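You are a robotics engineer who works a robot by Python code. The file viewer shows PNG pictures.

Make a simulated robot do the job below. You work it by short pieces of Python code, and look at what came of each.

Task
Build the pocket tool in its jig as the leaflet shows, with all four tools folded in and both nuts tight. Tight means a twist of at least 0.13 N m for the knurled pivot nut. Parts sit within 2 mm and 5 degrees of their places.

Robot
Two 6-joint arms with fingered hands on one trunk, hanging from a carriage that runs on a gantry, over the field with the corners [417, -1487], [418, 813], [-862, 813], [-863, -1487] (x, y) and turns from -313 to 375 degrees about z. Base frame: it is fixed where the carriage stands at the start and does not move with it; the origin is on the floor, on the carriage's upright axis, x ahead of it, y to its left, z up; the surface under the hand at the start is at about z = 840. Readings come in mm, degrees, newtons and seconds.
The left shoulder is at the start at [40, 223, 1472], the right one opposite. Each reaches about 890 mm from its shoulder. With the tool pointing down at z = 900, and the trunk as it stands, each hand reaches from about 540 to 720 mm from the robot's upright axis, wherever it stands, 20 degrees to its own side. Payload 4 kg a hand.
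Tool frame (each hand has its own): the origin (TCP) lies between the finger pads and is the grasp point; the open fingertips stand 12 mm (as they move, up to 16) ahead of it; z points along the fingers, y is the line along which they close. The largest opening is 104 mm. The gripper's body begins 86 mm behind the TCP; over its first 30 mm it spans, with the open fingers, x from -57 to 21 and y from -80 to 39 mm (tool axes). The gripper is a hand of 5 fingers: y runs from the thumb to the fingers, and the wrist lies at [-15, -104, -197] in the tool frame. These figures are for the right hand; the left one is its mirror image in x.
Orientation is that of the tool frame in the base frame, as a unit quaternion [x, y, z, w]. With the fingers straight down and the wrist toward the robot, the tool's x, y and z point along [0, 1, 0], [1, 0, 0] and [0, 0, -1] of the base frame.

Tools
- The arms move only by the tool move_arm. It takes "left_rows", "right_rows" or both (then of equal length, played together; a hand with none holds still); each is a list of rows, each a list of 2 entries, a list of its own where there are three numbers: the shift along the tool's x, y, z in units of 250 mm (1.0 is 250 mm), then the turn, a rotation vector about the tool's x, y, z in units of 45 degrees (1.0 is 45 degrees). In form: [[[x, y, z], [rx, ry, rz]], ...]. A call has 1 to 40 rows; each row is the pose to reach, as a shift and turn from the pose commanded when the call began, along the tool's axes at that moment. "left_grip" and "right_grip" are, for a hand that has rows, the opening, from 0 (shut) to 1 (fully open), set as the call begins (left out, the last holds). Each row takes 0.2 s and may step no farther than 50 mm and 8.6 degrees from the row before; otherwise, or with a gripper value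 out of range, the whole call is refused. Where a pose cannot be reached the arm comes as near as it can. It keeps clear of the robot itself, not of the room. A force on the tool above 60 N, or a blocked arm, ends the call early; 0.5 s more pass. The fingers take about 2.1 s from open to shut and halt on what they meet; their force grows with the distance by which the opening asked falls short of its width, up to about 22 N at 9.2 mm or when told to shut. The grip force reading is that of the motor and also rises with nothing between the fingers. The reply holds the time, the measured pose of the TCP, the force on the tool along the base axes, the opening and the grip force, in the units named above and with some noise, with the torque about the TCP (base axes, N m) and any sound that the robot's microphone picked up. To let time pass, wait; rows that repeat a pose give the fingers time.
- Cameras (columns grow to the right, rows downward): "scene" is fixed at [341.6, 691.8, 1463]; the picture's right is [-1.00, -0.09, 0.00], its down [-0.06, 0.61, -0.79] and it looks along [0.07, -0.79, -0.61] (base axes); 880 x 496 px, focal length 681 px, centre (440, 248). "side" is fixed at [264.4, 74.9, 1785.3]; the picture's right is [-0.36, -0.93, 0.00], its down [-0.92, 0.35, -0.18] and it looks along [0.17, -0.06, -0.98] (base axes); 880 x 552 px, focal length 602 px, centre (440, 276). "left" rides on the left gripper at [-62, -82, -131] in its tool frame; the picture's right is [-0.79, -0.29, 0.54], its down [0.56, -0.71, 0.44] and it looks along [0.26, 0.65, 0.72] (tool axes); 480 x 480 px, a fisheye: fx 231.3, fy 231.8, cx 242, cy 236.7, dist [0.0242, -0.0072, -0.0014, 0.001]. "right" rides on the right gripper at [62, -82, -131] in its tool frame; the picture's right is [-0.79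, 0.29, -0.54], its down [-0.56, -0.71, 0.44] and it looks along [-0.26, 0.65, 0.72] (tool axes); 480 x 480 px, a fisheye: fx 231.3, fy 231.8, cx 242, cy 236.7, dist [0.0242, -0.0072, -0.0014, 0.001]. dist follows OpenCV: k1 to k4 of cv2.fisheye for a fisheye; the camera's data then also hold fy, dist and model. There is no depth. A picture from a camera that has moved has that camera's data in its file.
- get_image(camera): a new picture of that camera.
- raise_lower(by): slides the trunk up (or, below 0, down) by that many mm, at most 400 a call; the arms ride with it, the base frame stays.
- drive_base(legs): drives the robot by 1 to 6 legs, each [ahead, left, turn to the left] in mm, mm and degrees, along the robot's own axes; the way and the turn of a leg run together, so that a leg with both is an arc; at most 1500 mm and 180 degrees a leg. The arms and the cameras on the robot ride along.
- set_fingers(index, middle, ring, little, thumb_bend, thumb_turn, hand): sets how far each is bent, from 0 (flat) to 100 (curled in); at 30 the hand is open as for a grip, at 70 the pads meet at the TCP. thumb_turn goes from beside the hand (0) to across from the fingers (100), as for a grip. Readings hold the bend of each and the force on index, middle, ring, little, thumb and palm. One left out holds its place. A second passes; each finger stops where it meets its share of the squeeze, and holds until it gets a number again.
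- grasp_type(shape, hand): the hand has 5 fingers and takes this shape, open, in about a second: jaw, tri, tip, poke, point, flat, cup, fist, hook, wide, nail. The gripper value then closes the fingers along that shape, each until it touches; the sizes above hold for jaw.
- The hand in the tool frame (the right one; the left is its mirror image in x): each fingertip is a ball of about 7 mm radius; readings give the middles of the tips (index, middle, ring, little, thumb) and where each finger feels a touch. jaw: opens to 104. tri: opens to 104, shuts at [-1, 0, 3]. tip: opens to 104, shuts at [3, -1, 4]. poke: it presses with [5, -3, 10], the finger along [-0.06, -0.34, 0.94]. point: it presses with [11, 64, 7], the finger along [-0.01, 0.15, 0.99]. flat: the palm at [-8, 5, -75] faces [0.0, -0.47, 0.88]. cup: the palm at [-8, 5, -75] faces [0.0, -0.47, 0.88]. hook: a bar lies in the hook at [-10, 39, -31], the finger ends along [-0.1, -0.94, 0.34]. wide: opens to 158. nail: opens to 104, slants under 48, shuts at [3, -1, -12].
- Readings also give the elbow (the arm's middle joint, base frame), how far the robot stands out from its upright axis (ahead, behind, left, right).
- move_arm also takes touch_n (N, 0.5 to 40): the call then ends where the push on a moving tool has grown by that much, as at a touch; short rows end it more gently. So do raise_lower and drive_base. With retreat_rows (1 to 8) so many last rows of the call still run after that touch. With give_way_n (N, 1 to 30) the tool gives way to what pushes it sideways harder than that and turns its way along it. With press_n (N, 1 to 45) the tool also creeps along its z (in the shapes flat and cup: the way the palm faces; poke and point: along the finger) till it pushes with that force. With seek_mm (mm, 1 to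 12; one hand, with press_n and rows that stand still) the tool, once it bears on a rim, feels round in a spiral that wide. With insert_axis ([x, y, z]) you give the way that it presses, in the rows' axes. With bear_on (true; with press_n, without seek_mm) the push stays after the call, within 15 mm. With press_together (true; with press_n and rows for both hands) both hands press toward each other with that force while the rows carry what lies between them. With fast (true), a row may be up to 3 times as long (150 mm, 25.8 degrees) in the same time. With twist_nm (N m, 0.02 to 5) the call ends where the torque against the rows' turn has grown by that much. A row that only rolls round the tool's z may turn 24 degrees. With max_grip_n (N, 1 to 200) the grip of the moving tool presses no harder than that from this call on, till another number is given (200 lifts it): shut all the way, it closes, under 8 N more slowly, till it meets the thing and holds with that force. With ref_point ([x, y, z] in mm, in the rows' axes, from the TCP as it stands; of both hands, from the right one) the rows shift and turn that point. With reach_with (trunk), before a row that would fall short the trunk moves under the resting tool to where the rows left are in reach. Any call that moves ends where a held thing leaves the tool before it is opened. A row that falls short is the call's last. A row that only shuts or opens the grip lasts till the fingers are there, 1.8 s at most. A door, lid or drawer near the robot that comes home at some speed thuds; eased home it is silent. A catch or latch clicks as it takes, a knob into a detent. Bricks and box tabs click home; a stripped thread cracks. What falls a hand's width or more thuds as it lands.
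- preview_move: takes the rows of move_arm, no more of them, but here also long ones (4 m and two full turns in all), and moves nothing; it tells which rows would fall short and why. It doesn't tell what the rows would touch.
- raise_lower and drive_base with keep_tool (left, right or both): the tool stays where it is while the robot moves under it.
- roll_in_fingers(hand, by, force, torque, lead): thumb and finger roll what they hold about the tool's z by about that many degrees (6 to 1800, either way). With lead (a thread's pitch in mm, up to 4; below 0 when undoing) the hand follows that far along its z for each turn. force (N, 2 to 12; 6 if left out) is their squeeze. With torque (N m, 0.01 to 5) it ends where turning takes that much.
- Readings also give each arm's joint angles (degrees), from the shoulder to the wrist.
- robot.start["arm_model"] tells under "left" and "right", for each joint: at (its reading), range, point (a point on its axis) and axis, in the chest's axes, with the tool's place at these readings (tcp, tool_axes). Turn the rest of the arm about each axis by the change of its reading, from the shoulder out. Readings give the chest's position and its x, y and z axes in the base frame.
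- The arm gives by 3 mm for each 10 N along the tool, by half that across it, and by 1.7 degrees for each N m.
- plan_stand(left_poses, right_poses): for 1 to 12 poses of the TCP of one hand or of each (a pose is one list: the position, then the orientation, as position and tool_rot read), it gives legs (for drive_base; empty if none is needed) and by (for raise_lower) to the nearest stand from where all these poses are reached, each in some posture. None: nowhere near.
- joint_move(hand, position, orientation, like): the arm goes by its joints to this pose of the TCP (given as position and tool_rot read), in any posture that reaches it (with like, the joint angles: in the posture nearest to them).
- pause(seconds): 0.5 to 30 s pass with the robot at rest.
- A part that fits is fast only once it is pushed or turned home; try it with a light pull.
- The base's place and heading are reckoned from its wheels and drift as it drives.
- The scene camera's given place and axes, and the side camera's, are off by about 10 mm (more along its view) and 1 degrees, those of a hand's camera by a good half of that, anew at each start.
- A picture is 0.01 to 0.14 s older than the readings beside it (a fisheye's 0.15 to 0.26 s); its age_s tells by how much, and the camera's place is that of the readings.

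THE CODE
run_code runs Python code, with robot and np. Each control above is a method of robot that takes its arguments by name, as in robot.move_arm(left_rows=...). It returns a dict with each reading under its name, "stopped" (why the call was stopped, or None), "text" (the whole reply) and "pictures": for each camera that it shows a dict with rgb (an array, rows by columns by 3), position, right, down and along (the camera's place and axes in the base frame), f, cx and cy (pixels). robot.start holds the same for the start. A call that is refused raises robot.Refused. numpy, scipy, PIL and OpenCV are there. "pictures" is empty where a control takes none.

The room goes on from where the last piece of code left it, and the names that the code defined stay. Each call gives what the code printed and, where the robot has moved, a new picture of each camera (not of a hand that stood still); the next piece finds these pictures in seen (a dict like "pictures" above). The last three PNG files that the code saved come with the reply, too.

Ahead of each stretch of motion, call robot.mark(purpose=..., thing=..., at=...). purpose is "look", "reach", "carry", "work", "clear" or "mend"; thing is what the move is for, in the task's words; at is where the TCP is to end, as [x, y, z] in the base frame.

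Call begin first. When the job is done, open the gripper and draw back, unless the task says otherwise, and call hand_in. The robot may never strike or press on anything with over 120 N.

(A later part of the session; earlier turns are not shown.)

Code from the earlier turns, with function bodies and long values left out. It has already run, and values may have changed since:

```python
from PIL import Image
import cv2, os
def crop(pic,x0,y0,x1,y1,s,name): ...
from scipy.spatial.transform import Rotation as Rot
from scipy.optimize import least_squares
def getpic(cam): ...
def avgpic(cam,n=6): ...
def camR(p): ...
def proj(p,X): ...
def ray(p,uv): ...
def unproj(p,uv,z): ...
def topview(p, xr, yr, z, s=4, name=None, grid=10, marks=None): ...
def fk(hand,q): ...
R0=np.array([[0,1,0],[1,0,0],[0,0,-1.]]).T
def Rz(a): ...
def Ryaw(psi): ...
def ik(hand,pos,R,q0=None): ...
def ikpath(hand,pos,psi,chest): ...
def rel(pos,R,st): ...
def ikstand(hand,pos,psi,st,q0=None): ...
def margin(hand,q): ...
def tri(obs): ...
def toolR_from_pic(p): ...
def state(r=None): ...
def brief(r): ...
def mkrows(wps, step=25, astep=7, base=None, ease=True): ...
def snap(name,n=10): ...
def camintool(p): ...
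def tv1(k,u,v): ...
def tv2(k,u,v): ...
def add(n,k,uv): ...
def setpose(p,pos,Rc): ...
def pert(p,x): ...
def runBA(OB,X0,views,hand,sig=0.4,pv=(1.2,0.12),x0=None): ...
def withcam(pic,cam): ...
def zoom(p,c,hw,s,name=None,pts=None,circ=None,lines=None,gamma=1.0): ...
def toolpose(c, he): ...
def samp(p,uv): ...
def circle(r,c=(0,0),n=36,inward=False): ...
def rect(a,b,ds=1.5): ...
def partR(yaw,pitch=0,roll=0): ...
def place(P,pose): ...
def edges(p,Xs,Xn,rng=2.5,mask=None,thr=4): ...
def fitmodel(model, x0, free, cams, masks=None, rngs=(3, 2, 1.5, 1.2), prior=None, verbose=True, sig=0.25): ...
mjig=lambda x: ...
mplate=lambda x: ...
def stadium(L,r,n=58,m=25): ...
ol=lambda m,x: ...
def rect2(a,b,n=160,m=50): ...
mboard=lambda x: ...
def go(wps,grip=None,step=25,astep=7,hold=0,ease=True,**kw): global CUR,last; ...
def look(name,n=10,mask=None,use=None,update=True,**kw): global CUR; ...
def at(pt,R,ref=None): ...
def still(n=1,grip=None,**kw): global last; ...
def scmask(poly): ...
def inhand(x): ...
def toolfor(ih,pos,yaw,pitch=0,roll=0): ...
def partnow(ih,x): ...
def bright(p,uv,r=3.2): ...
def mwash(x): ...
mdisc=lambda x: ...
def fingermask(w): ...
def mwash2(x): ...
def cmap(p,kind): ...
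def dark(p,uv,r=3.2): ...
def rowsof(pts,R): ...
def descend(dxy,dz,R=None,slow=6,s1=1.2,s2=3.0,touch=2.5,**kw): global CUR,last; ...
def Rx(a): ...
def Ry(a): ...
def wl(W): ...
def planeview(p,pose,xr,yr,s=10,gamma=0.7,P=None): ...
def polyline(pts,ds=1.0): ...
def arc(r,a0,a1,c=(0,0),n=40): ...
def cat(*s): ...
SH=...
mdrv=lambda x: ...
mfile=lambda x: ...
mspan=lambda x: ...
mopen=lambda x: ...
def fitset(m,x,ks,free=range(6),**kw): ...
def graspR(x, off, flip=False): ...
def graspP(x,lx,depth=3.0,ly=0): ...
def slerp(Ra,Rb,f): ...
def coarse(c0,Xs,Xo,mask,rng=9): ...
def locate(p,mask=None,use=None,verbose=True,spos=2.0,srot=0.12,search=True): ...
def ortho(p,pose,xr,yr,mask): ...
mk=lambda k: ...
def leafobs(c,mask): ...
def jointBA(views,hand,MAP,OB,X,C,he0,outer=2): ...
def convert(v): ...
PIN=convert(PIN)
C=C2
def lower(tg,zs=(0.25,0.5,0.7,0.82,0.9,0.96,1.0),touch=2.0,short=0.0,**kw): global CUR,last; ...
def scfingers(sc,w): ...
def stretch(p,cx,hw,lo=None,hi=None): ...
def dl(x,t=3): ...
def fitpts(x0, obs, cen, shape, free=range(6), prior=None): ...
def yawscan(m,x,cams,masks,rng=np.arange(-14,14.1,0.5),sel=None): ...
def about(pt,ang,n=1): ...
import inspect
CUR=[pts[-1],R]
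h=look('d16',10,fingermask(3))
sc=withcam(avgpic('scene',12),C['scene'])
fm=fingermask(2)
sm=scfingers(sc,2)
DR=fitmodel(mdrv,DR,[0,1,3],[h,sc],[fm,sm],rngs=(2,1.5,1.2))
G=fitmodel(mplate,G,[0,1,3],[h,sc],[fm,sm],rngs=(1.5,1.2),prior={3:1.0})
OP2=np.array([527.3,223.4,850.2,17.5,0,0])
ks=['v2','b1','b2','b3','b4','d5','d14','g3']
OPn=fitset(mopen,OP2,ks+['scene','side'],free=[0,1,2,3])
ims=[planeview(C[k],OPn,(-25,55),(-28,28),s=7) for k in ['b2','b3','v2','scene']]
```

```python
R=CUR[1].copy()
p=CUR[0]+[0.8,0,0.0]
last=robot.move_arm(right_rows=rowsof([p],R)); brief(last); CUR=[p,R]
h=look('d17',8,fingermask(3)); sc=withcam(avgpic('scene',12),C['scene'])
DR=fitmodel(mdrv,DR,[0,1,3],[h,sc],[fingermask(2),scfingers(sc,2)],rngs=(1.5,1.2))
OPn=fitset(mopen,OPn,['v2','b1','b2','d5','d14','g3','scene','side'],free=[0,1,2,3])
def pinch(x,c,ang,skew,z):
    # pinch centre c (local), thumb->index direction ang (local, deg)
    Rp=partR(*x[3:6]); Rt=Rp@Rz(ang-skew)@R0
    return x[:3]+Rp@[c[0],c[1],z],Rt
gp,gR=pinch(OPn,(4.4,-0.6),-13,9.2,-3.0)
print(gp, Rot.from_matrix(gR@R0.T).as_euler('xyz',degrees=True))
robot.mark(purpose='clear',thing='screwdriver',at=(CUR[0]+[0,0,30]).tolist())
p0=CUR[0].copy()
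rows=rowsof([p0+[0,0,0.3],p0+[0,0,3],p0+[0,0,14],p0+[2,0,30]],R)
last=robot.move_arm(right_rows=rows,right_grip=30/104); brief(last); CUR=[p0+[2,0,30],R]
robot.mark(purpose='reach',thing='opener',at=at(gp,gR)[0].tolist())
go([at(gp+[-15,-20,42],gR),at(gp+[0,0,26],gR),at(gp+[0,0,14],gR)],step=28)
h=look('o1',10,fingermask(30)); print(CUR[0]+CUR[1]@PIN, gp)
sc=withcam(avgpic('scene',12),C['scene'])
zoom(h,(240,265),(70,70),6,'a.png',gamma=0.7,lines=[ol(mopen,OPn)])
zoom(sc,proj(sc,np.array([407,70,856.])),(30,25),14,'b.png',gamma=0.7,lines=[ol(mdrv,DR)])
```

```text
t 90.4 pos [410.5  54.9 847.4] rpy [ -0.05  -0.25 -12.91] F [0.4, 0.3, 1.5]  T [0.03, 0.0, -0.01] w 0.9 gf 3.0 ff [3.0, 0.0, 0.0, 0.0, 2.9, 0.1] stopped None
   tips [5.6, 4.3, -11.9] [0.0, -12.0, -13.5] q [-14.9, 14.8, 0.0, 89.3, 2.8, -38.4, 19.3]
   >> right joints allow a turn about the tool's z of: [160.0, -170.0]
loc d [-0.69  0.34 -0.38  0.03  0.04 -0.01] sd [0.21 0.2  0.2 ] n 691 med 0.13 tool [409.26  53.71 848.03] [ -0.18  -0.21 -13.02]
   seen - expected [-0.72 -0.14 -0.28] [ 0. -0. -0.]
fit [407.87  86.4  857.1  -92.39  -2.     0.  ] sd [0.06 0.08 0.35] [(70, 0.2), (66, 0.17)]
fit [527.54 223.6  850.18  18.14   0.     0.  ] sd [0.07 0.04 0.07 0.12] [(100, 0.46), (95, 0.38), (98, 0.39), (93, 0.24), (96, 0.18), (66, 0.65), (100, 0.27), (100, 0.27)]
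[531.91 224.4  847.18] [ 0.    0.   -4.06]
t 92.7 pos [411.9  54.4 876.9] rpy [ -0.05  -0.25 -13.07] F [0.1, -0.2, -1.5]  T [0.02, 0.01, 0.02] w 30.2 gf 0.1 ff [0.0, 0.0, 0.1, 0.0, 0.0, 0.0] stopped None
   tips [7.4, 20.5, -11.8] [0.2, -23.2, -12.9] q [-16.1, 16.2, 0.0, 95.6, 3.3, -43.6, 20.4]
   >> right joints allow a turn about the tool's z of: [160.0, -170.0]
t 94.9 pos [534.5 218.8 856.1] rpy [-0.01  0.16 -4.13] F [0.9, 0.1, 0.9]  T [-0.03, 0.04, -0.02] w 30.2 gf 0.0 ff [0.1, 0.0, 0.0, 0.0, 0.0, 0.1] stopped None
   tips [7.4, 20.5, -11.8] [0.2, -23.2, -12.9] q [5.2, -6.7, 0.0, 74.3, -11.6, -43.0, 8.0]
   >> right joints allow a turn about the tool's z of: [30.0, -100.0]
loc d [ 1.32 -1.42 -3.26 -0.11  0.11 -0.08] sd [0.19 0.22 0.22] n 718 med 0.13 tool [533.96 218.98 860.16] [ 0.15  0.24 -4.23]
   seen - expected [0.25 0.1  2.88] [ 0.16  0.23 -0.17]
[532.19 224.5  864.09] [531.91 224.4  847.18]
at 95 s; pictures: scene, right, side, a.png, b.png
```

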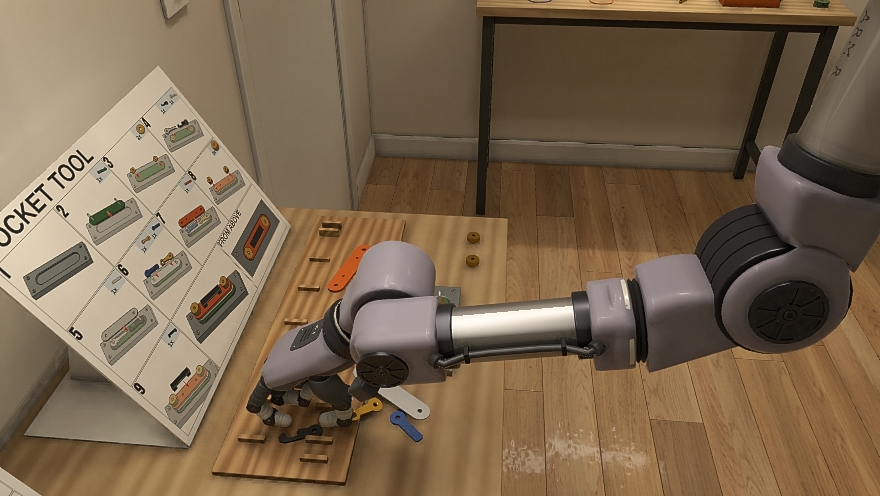

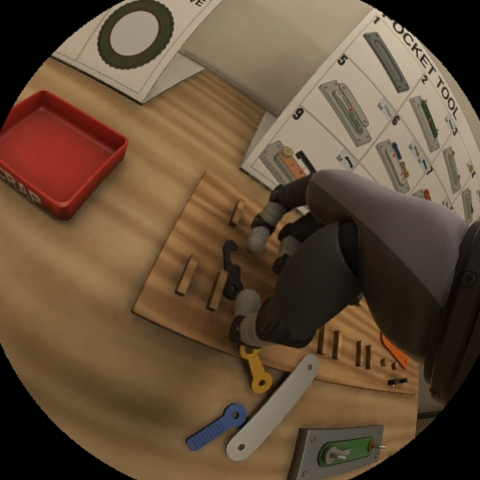

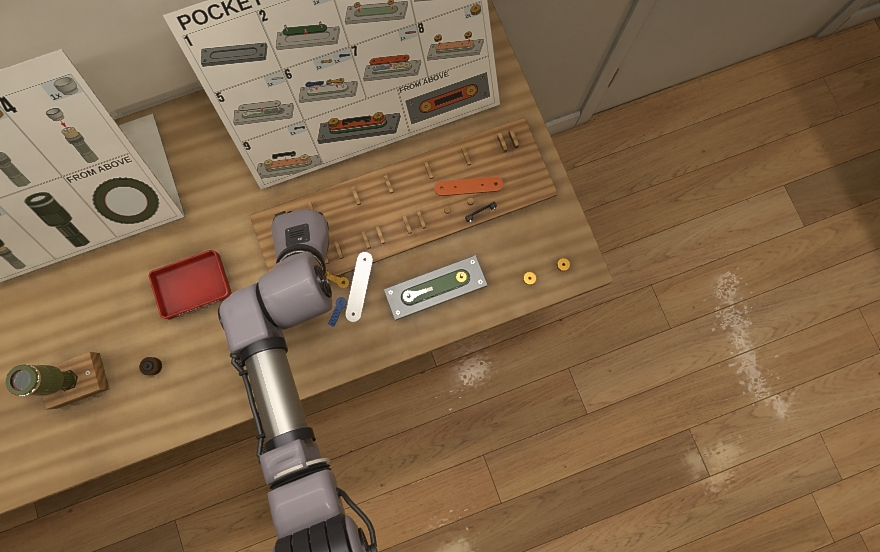

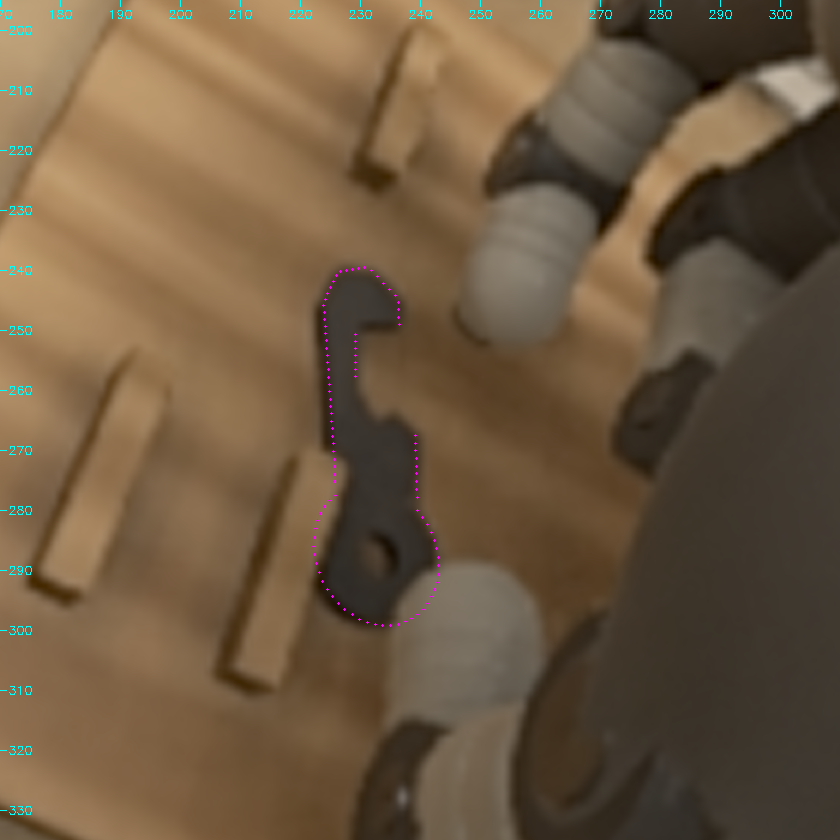

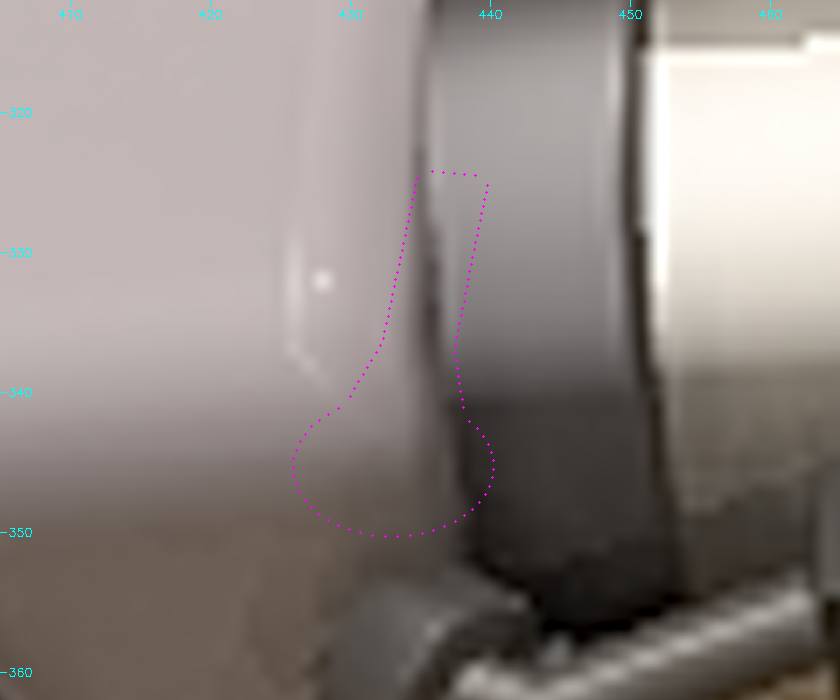

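```python
sd=withcam(avgpic('side',16),C['side'])
G=fitmodel(mplate,G,[0,1,3],[sd,h],[None,fingermask(30)],rngs=(1.5,1.2))
DR2=fitmodel(mdrv,DR,[0,1,3],[sd,h],[None,fingermask(30)],rngs=(1.5,1.2))
print(yawscan(mdrv,DR2,[sd],[None]))
zoom(sd,proj(sd,np.array([407,42,856.])),(55,30),9,'a.png',gamma=0.9,lines=[ol(mdrv,DR2)])
zoom(h,proj(h,np.array([407,42,856.])),(55,30),9,'b.png',gamma=0.7,lines=[ol(mdrv,DR2)])
fm=fingermask(30).copy()
fm|=cv2.line(np.zeros((480,480),np.uint8),(222,272),(213,305),1,16)>0
OPh=fitmodel(mopen,OPn,[0,1,3],[h],[fm],rngs=(1.5,1.2))
OPh=fitmodel(mopen,OPn,[0,1,2,3],[h,sc],[fm,None],rngs=(1.5,1.2))
zoom(sc,proj(sc,np.array([532,224,856.])),(60,35),8,'c.png',gamma=0.7,lines=[ol(mopen,OPh)],pts=[CUR[0]+CUR[1]@PIN])
```

```text
fit [409.07  42.87 852.1   90.62   0.     0.    88.    12.05] sd [0.05 0.16 0.11] [(158, 0.26), (160, 0.5)]
fit [408.54  86.93 857.1  -90.74  -2.     0.  ] sd [0.08 0.11 0.25] [(107, 0.2), (99, 0.19)]
-91.7447914434576
fit [527.86 223.61 850.18  17.52   0.     0.  ] sd [0.12 0.2  0.42] [(61, 0.24)]
fit [527.49 223.85 850.73  17.76   0.     0.  ] sd [0.19 0.25 0.34 0.28] [(64, 0.3), (100, 0.27)]
at 95 s; pictures: a.png, b.png, c.png
```

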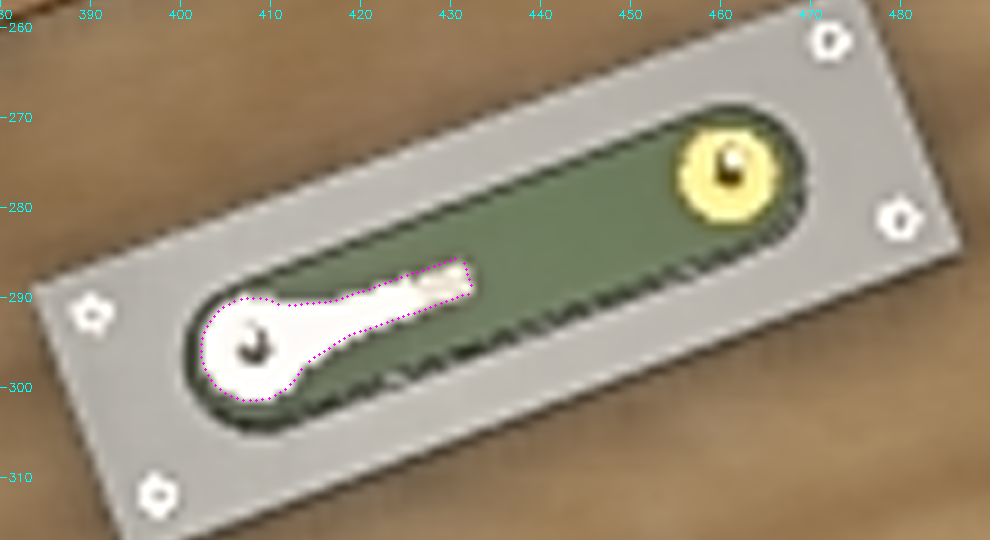

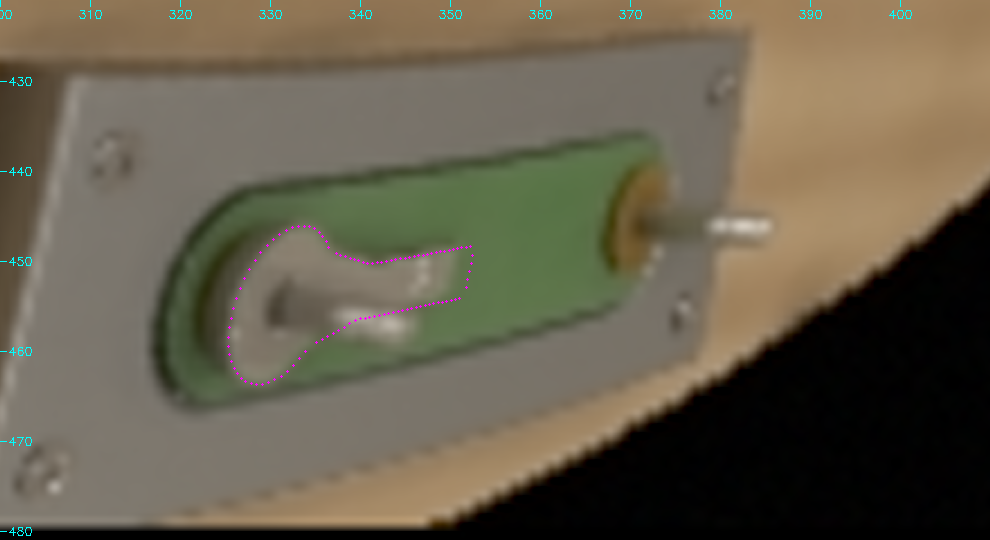

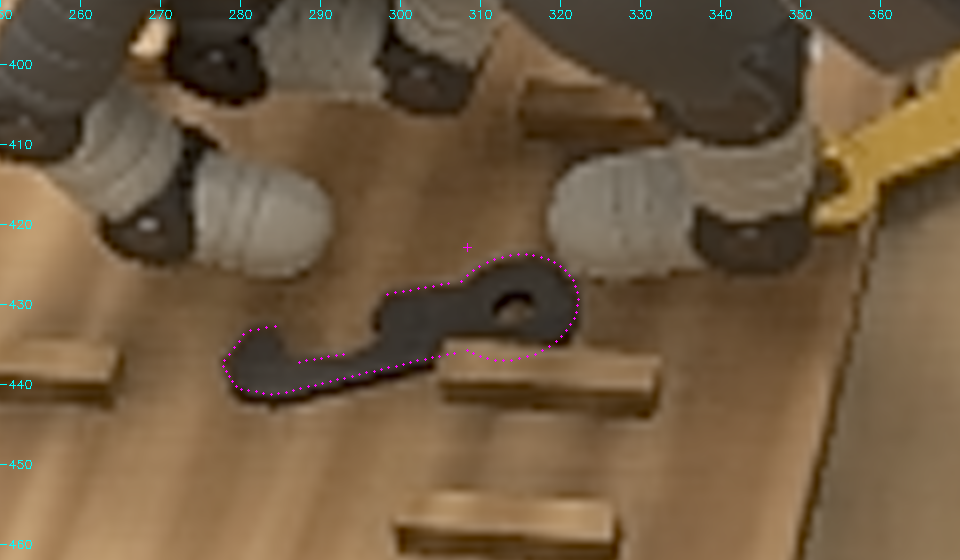

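```python
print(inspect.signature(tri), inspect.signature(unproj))
zc=CUR[0][2]+3.91+7
for uv in [(291.5,419.3),(318.5,419)]: print(unproj(sc,np.array(uv),zc))
# ball centres
for us,uh in [((285.0,419.5),(255.2,243.8)),((325.5,419.0),(248.0,300.0))]:
    try:
        X=tri([sc,h],[np.array(us),np.array(uh)]); print(X)
    except Exception as e: print(e)
print(place(np.array([[19.5,-3],[-8.6,2.5],[32.6,-3.8]]),OPh))
```

```text
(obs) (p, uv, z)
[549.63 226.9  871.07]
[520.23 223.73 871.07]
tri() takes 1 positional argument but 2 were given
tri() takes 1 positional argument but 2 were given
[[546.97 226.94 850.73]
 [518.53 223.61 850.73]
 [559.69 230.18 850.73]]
at 95 s; pictures: none, as the robot has not moved
```

```python
for us,uh in [((285.0,419.5),(255.2,243.8)),((325.5,419.0),(248.0,300.0))]:
    print(tri([(sc,np.array(us)),(h,np.array(uh))]))
```

```text
[557.79 225.65 869.35]
[514.69 218.71 866.64]
at 95 s; pictures: none, as the robot has not moved
```

```python
R=gR
p0=CUR[0].copy()
pts=[p0+[-3.2,-0.4,-3],p0+[-3.4,-0.4,-7],p0+[-3.4,-0.4,-9.5]]
last=robot.move_arm(right_rows=rowsof(pts,R)); brief(last); CUR=[pts[-1],R]
h=look('o2',10,fingermask(30)); print(CUR[0]+CUR[1]@PIN, gp)
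sc=withcam(avgpic('scene',12),C['scene'])
zoom(h,(240,265),(60,60),7,'a.png',gamma=0.7,lines=[ol(mopen,OPh)])
zoom(sc,proj(sc,np.array([532,224,856.])),(60,35),8,'c.png',gamma=0.7,lines=[ol(mopen,OPh)],pts=[CUR[0]+CUR[1]@PIN])
```

```text
t 95.8 pos [531.9 218.7 847.5] rpy [ 0.25 -0.23 -3.89] F [-0.4, -1.2, -0.7]  T [0.05, -0.02, 0.01] w 30.2 gf 0.1 ff [0.1, 0.1, 0.0, 0.0, 0.1, 0.0] stopped None
   tips [7.4, 20.5, -11.8] [0.2, -23.2, -12.9] q [4.8, -6.5, 0.0, 72.9, -11.3, -40.8, 7.9]
   >> right joints allow a turn about the tool's z of: [30.0, -100.0]
loc d [ 0.16 -1.8  -1.93  0.05  0.04 -0.13] sd [0.19 0.22 0.21] n 654 med 0.14 tool [530.96 219.41 849.86] [ 0.22 -0.11 -4.  ]
   seen - expected [ 0.4   0.83 -0.8 ] [ 0.21 -0.12  0.06]
[529.14 224.92 853.78] [531.91 224.4  847.18]
at 96 s; pictures: scene, right, side, a.png, c.png
```

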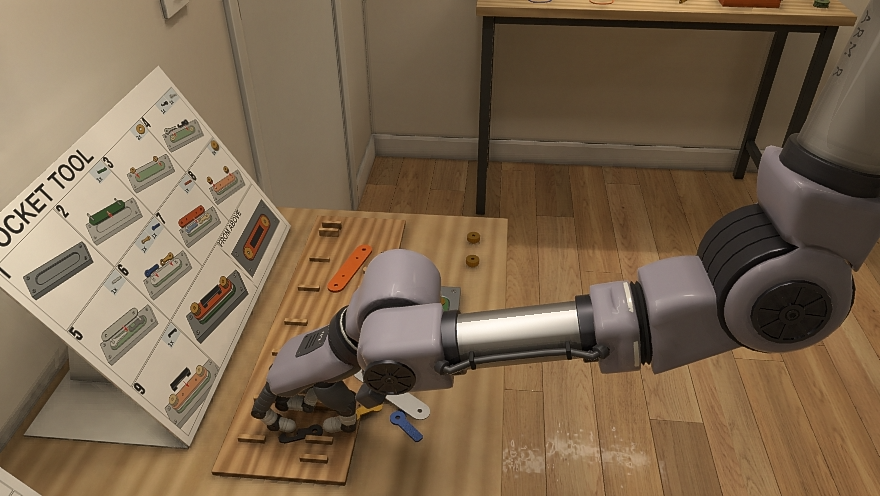

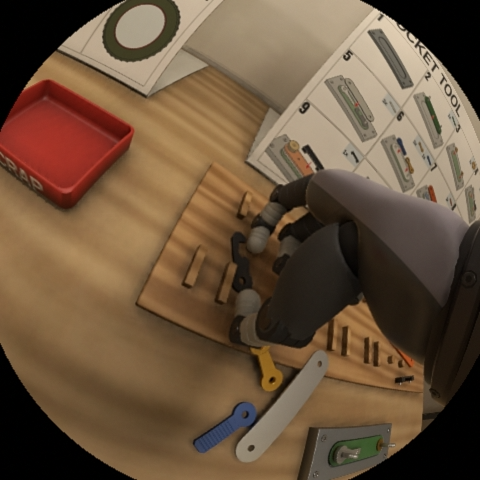

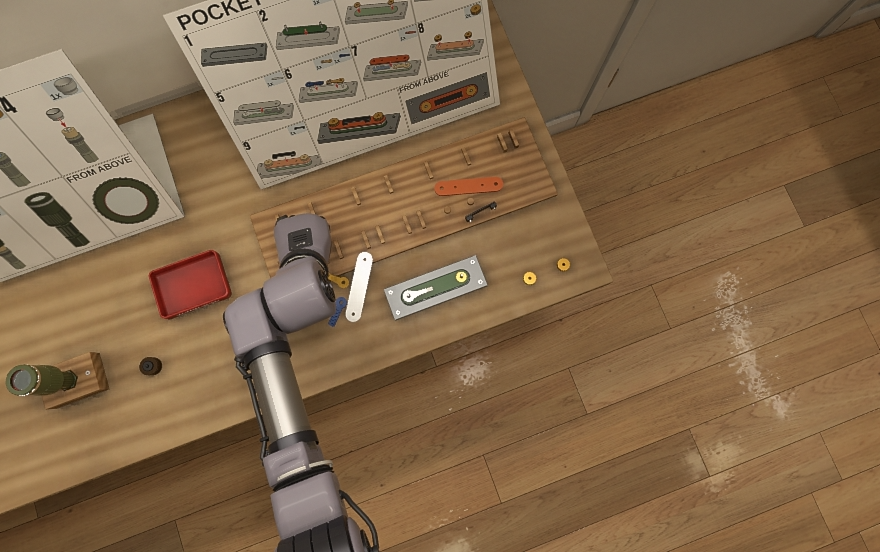

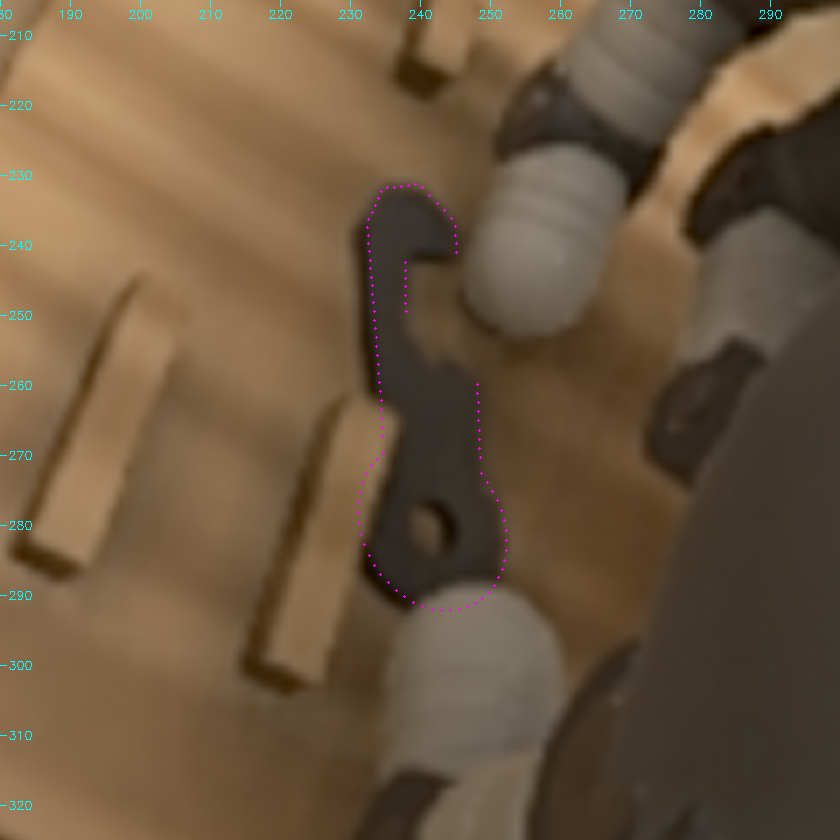

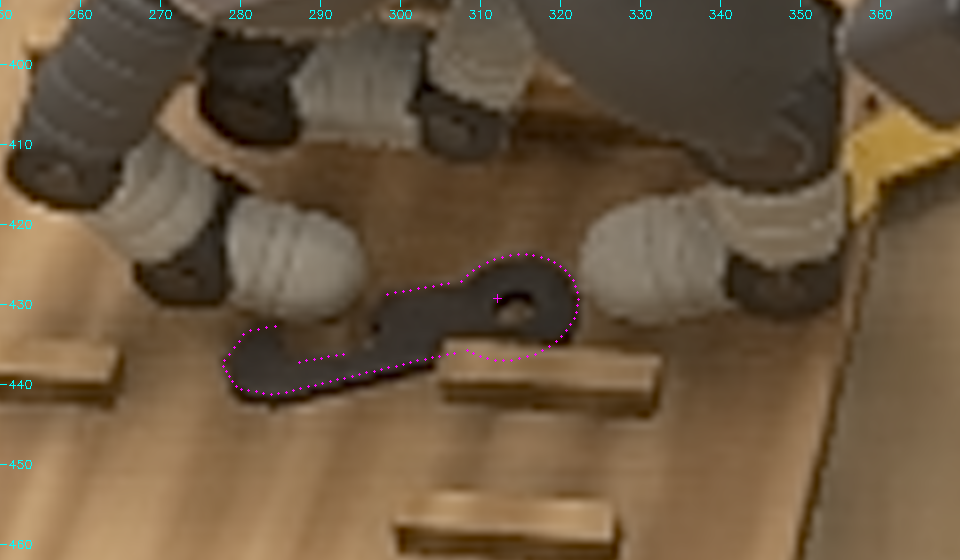

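```python
R=gR
p0=CUR[0].copy()
pts=[p0+[0,-0.2,-3],p0+[0,-0.3,-5.5],p0+[0,-0.3,-6.3]]
last=robot.move_arm(right_rows=rowsof(pts,R),touch_n=3); brief(last); CUR=[pts[-1],R]
still(2,press_n=3)
still(3,grip=0.0,max_grip_n=5,press_n=3)
h=look('o3',10,fingermask(22),search=5); print(CUR[0]+CUR[1]@PIN, gp)
sc=withcam(avgpic('scene',12),C['scene'])
zoom(h,(240,265),(60,60),7,'a.png',gamma=0.7,lines=[ol(mopen,OPh)])
zoom(sc,proj(sc,np.array([532,224,856.])),(60,35),8,'c.png',gamma=0.7,lines=[ol(mopen,OPh)],pts=[CUR[0]+CUR[1]@PIN])
```

```text
t 97.1 pos [530.8 219.3 842.9] rpy [ 0.25 -0.07 -3.89] F [0.4, 0.2, 0.3]  T [-0.02, 0.0, -0.03] w 30.3 gf 0.0 ff [0.0, 0.0, 0.0, 0.1, 0.9, 0.0] stopped stopped in row 3 (right hand): the force on the tool changed by as much as was asked; the commanded pose now lies on the row's line, as far along as the tool got
   tips [7.4, 20.5, -11.8] [0.2, -23.2, -12.9] q [5.1, -6.5, 0.0, 71.7, -11.6, -40.0, 8.3]
   >> right joints allow a turn about the tool's z of: [30.0, -100.0]
   >> stopped in row 3 (right hand): the force on the tool changed by as much as was asked; the commanded pose now lies on the row's line, as far along as the tool got
t 97.6 pos [530.9 219.3 842.7] rpy [ 0.25 -0.07 -3.89] F [0.0, -0.4, 2.3] [-0.65, -0.11, 1.7] T [0.05, 0.01, 0.03] w 30.4 gf 0.2 ff [0.5, 0.0, 0.1, 0.0, 2.0, 0.0] stopped None
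   tips [7.4, 20.5, -11.8] [0.2, -23.2, -12.9] q [5.1, -6.5, 0.0, 71.6, -11.6, -39.9, 8.3]
   >> right joints allow a turn about the tool's z of: [30.0, -100.0]
   touch [[10.4, 16.7, -5.0], None, None, None, [4.8, -19.0, -5.7]]
t 98.7 pos [531.8 219.8 843. ] rpy [ 0.17 -0.16 -3.89] F [0.8, 0.5, 2.2] [0.66, -0.2, 2.08] T [0.01, -0.03, -0.02] w 24.3 gf 5.1 ff [4.5, 0.1, 0.0, 0.0, 3.3, 0.0] stopped None
   tips [8.2, 17.0, -12.0] [-0.3, -19.0, -13.7] q [5.1, -6.4, 0.0, 71.6, -11.5, -39.9, 8.3]
   >> right joints allow a turn about the tool's z of: [30.0, -100.0]
   touch [[9.1, 13.0, -7.1], None, None, None, [1.9, -14.6, -7.0]]
loc d [ 0.67  0.59  0.26 -0.03  0.06 -0.11] sd [0.18 0.21 0.19] n 642 med 0.11 tool [531.88 219.14 842.87] [ 0.24 -0.21 -3.99]
   seen - expected [ 0.93  0.03 -0.69] [ 0.22 -0.23  0.07]
[530.06 224.65 846.79] [531.91 224.4  847.18]
at 99 s; pictures: scene, right, side, a.png, c.png
```

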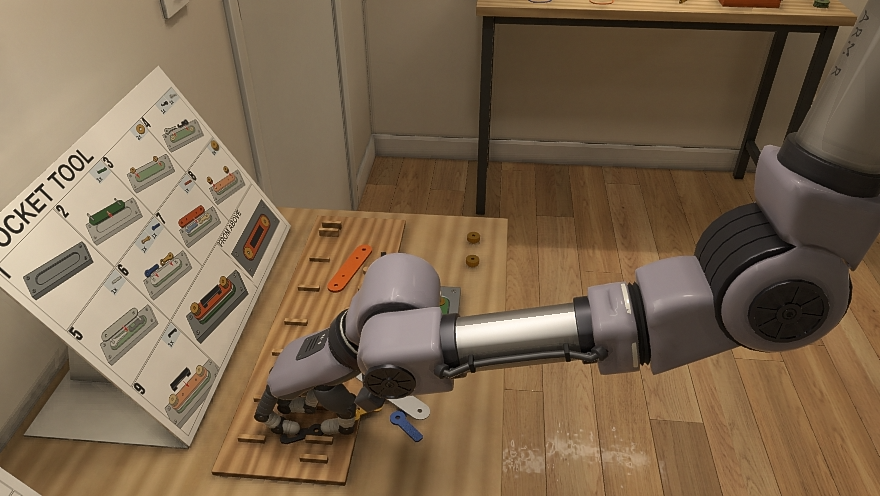

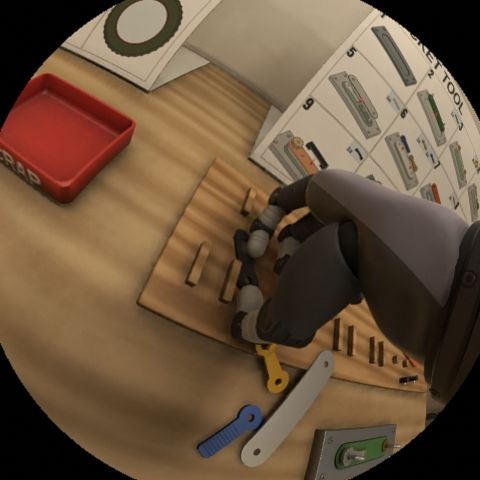

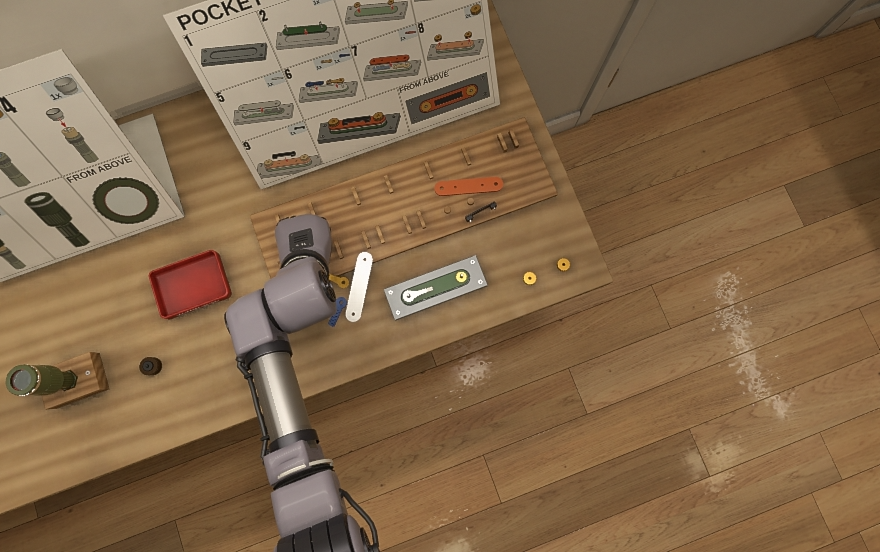

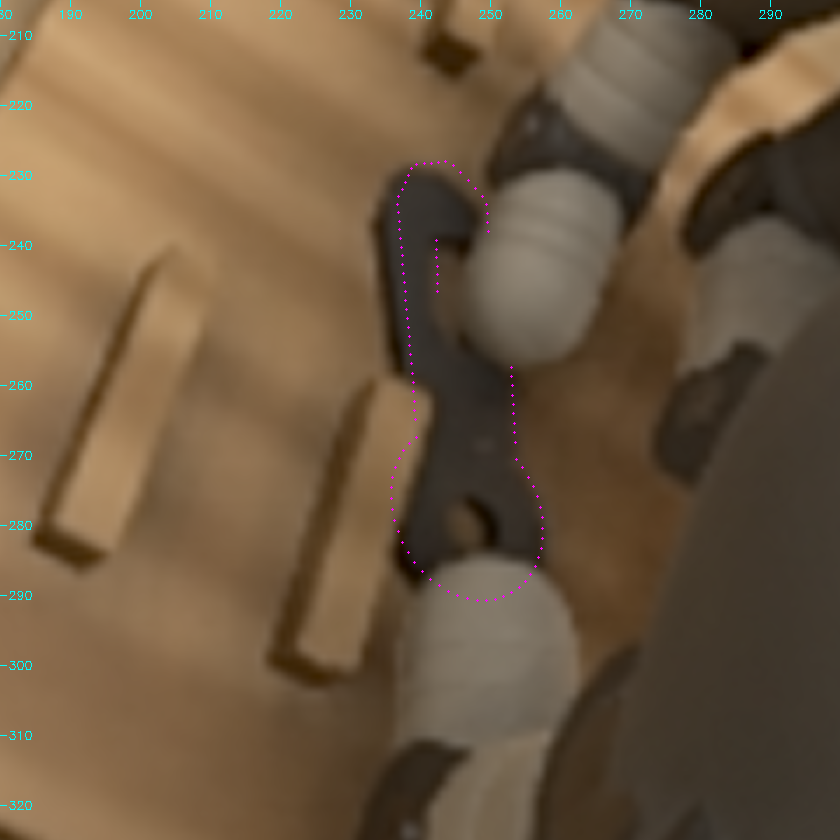

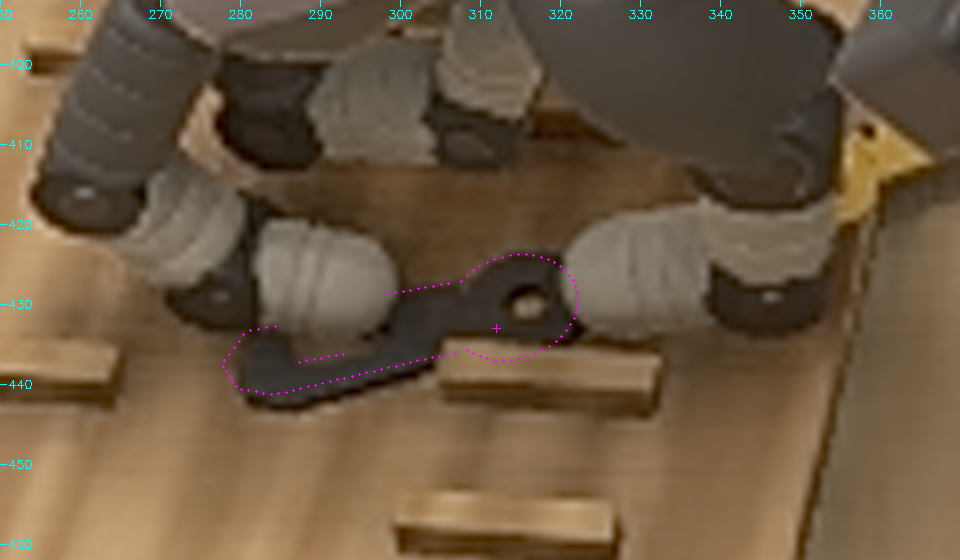

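```python
R=CUR[1].copy(); p0=CUR[0].copy()
OPg=OPh.copy(); OPg[0]-=1.1; OPg[3]+=1.5
IH=inhand(OPg)
robot.mark(purpose='carry',thing='opener',at=toolfor(IH,[409,-1.5,857.1],90.5)[0].tolist())
pts=[p0+[0,-0.3,4],p0+[0,-0.8,12],p0+[0,-1.5,20],p0+[-1,-4,28],p0+[-3,-8,36]]
last=robot.move_arm(right_rows=rowsof(pts,R)); brief(last); print(last.get('right_touch')); CUR=[pts[-1],R]
h=look('o4',10,fingermask(24)); print(CUR[0]+CUR[1]@PIN)
sc=withcam(avgpic('scene',12),C['scene'])
x=partnow(IH,OPg); print(x)
zoom(h,(245,262),(45,45),10,'a.png',gamma=0.7,lines=[ol(mopen,x)])
zoom(sc,proj(sc,x[:3]+[12,4,0]),(45,30),10,'c.png',gamma=0.7,lines=[ol(mopen,x)])
```

```text
t 100.2 pos [528.  210.9 877.2] rpy [ 0.25 -0.07 -3.89] F [-0.2, 0.7, -0.5]  T [0.01, 0.0, 0.0] w 22.8 gf 5.0 ff [4.4, 0.0, 0.0, 0.0, 4.4, 0.1] stopped None
   tips [7.1, 17.3, -11.8] [0.1, -20.8, -13.0] q [3.0, -6.1, 0.0, 81.0, -9.5, -47.1, 5.9]
   >> right joints allow a turn about the tool's z of: [30.0, -120.0]
[[9.2, 11.6, -5.4], None, None, None, [2.0, -15.9, -5.9]]
loc d [-1.19  0.    0.19 -0.14  0.16 -0.16] sd [0.22 0.23 0.23] n 791 med 0.19 tool [527.23 211.66 876.75] [ 0.29 -0.12 -3.92]
   seen - expected [-1.65  0.52 -2.12] [0.06 0.09 0.06]
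[525.4  217.16 880.68]
[521.74 216.36 884.62  19.33  -0.06   0.08]
at 100 s; pictures: scene, right, side, a.png, c.png
```

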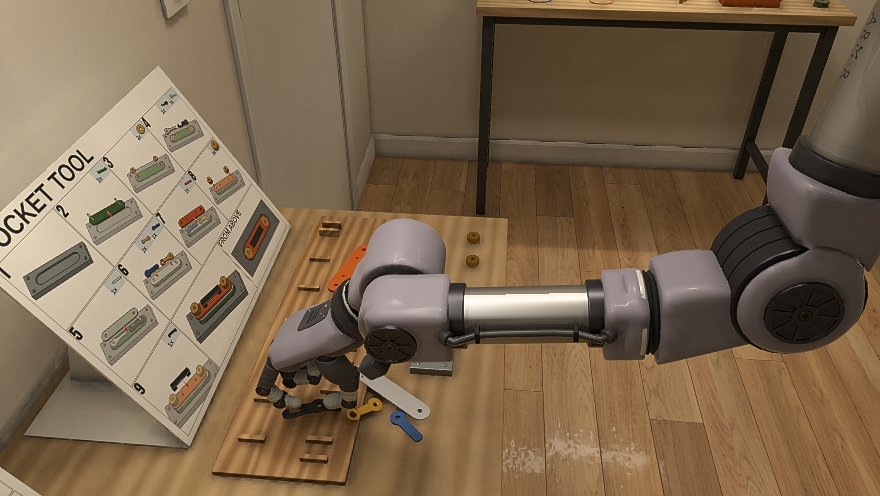

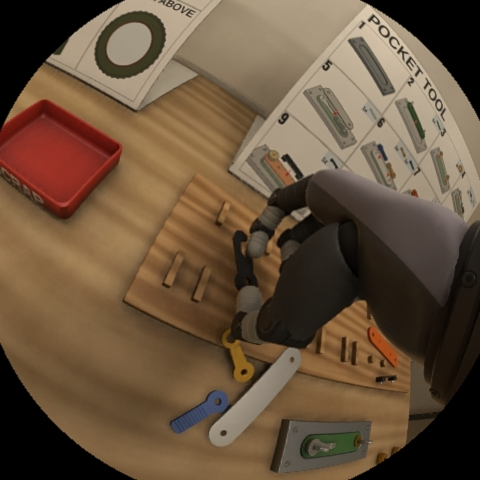

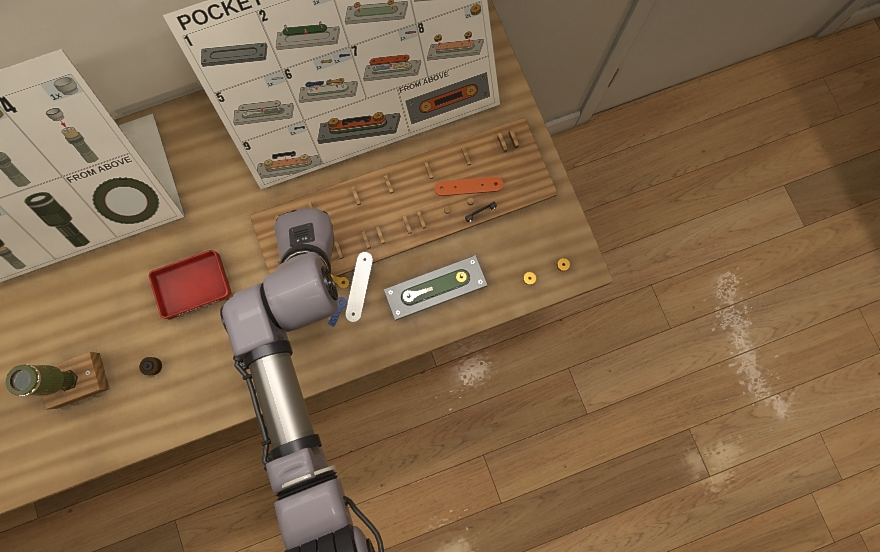

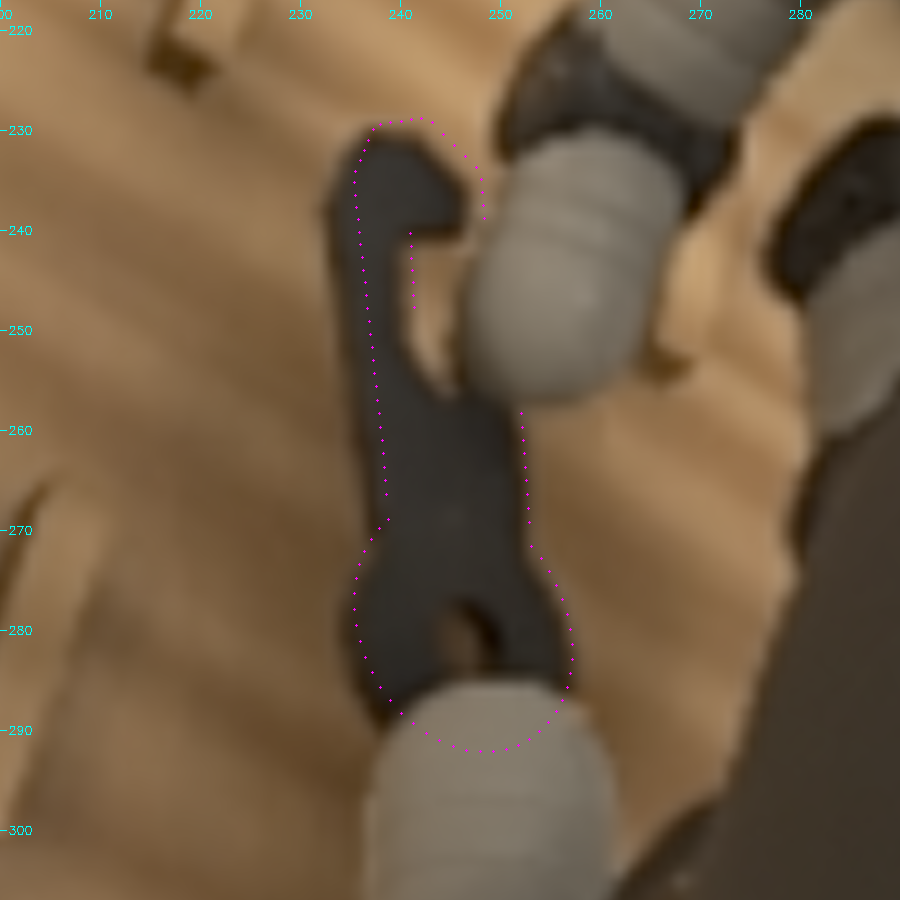

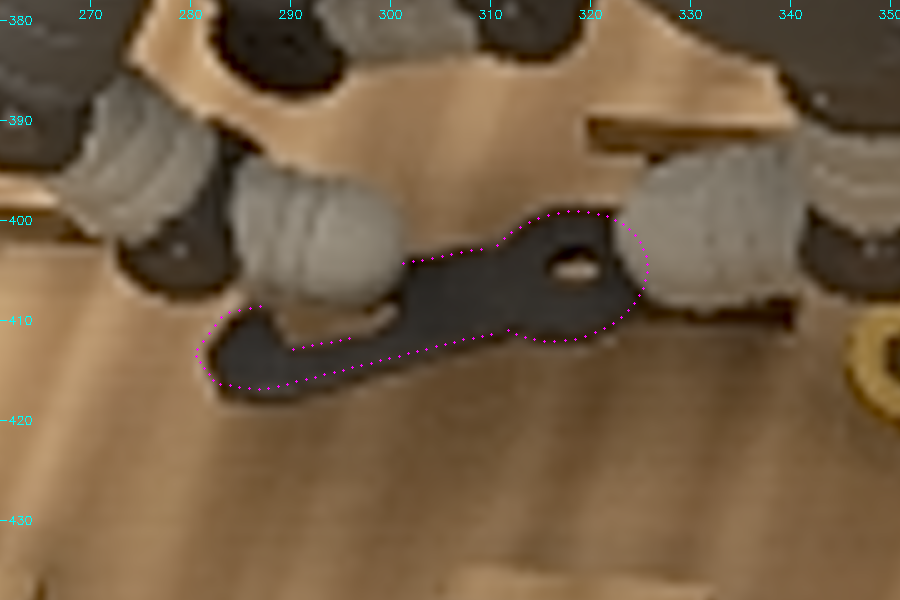

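```python
def withhole(sh,r=2.8,c=(0,0),n=20):
    t=np.linspace(0,2*np.pi,n,endpoint=False); d=np.c_[np.cos(t),np.sin(t)]
    return np.r_[sh[0],d*r+c],np.r_[sh[1],-d]
def silpts(sh,x,th,cam):
    P,N=sh; Rp=partR(*x[3:6]); X=place(P,x); Nw=np.c_[N,np.zeros(len(N))]@Rp.T
    f=((cam['position']-X)*Nw).sum(1)>0
    return f
def fitsil(sh,x0,th,free,cams,masks=None,rngs=(2,1.5,1.2),prior=None,sig=0.25,verbose=True):
    x=np.array(x0,float); free=list(free); x00=x.copy(); P,N=sh
    for rng in rngs:
        F=[silpts(sh,x,th,c) for c in cams]
        def pl(Q,y,f): return place(Q,y)-np.outer(f,partR(*y[3:6])[:,2])*th
        E=[edges(c,pl(P,x,f),{'out':pl(P+0.1*N,x,f),'tan':pl(P+0.1*np.c_[-N[:,1],N[:,0]],x,f)},rng,(masks[i] if masks else None)) for i,(c,f) in enumerate(zip(cams,F))]
        def res(z):
            y=x.copy(); y[free]=z
            return [((proj(c,pl(P,y,f))-e[0])*e[1]).sum(1)[e[2]] for c,e,f in zip(cams,E,F)],y
        def fn(z):
            rr,y=res(z); e=np.concatenate(rr)/sig; e=np.sign(e)*np.sqrt(2*np.log1p(e**2/2))*0.6
            if prior: e=np.r_[e,[(y[i]-x00[i])/s for i,s in prior.items()]]
            return e
        s=least_squares(fn,x[free]); x[free]=s.x
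    if verbose:
        try: sd=np.sqrt(np.diag(np.linalg.inv(s.jac.T@s.jac)))
        except Exception: sd=None
        print('sil',x,'sd',sd,[(len(q),round(float(np.median(np.abs(q))),2)) for q in res(s.x)[0] if len(q)])
    return x
def sol(sh,x,th,cam): return place(sh[0],x)-np.outer(silpts(sh,x,th,cam),partR(*x[3:6])[:,2])*th
def polymask(shape,polys):
    m=np.zeros(shape,np.uint8)
    for p in polys: cv2.fillPoly(m,[np.array(p)],1)
    return m>0
SO=withhole(SH['opener'])
# reference: flat on the board
ribm=fingermask(30)|(cv2.line(np.zeros((480,480),np.uint8),(222,272),(213,305),1,16)>0)
fitsil(SO,OPh,3,[0,1,3],[C['o1']],[ribm])
fitsil(SO,OPh,3,range(6),[C['o1'],C['b2'],C['scene']],[ribm,None,None])
hm=polymask((480,480),[[(245,258),(245,246),(248,238),(250,225),(280,225),(280,260),(254,261)],[(236,292),(240,285),(247,283),(256,284),(265,295),(265,320),(234,320)]])
sm=polymask((496,880),[[(270,392),(303,392),(303,406),(298,410),(284,408),(270,410)],[(321,396),(345,390),(345,412),(325,412),(321,404)]])
x[2]-=1
x1=fitsil(SO,x,3,[0,1,2,3,4,5],[h,sc],[hm,sm],prior={2:0.5})
zoom(h,(245,262),(45,45),10,'a.png',gamma=0.7,lines=[sol(SO,x1,3,h)])
zoom(sc,proj(sc,x[:3]+[12,4,0]),(45,30),10,'c.png',gamma=0.7,lines=[sol(SO,x1,3,sc)])
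IH=inhand(x1); print(IH[0])
tg=toolfor(IH,[409,-1.5,884],90.5); print(tg[0],Rot.from_matrix(tg[1]@R0.T).as_euler('xyz',degrees=True))
mid=((CUR[0]+tg[0])/2+[0,0,18],slerp(CUR[1],tg[1],0.5))
wps=[mid,(tg[0]+[4,8,12],slerp(CUR[1],tg[1],0.97)),tg]
print(robot.preview_move(right_rows=mkrows(wps,base=CUR))['text'])
```

```text
sil [527.48 223.69 850.73  17.86   0.     0.  ] sd [0.09 0.11 0.28] [(81, 0.2)]
sil [527.24 223.7  851.1   17.55  -0.47   3.64] sd [0.07 0.07 0.13 0.18 0.27 0.79] [(82, 0.25), (119, 0.26), (120, 0.28)]
sil [520.84 215.07 884.56  23.12   1.02   2.68] sd [0.2  0.24 0.36 0.54 0.68 0.86] [(91, 0.35), (95, 0.36)]
[ 3.   -6.59 -7.8 ]
[414.97   2.95 876.39] [-2.56 -0.44 63.45]
every row is in reach
right fingertips at the last pose, as now bent (base frame): [[416.0, 22.0, 891.0], [421.0, -3.0, 936.0], [435.0, -12.0, 944.0], [447.0, -22.0, 950.0], [405.0, -15.0, 892.0]]
at 100 s; pictures: scene, side, a.png, c.png
```

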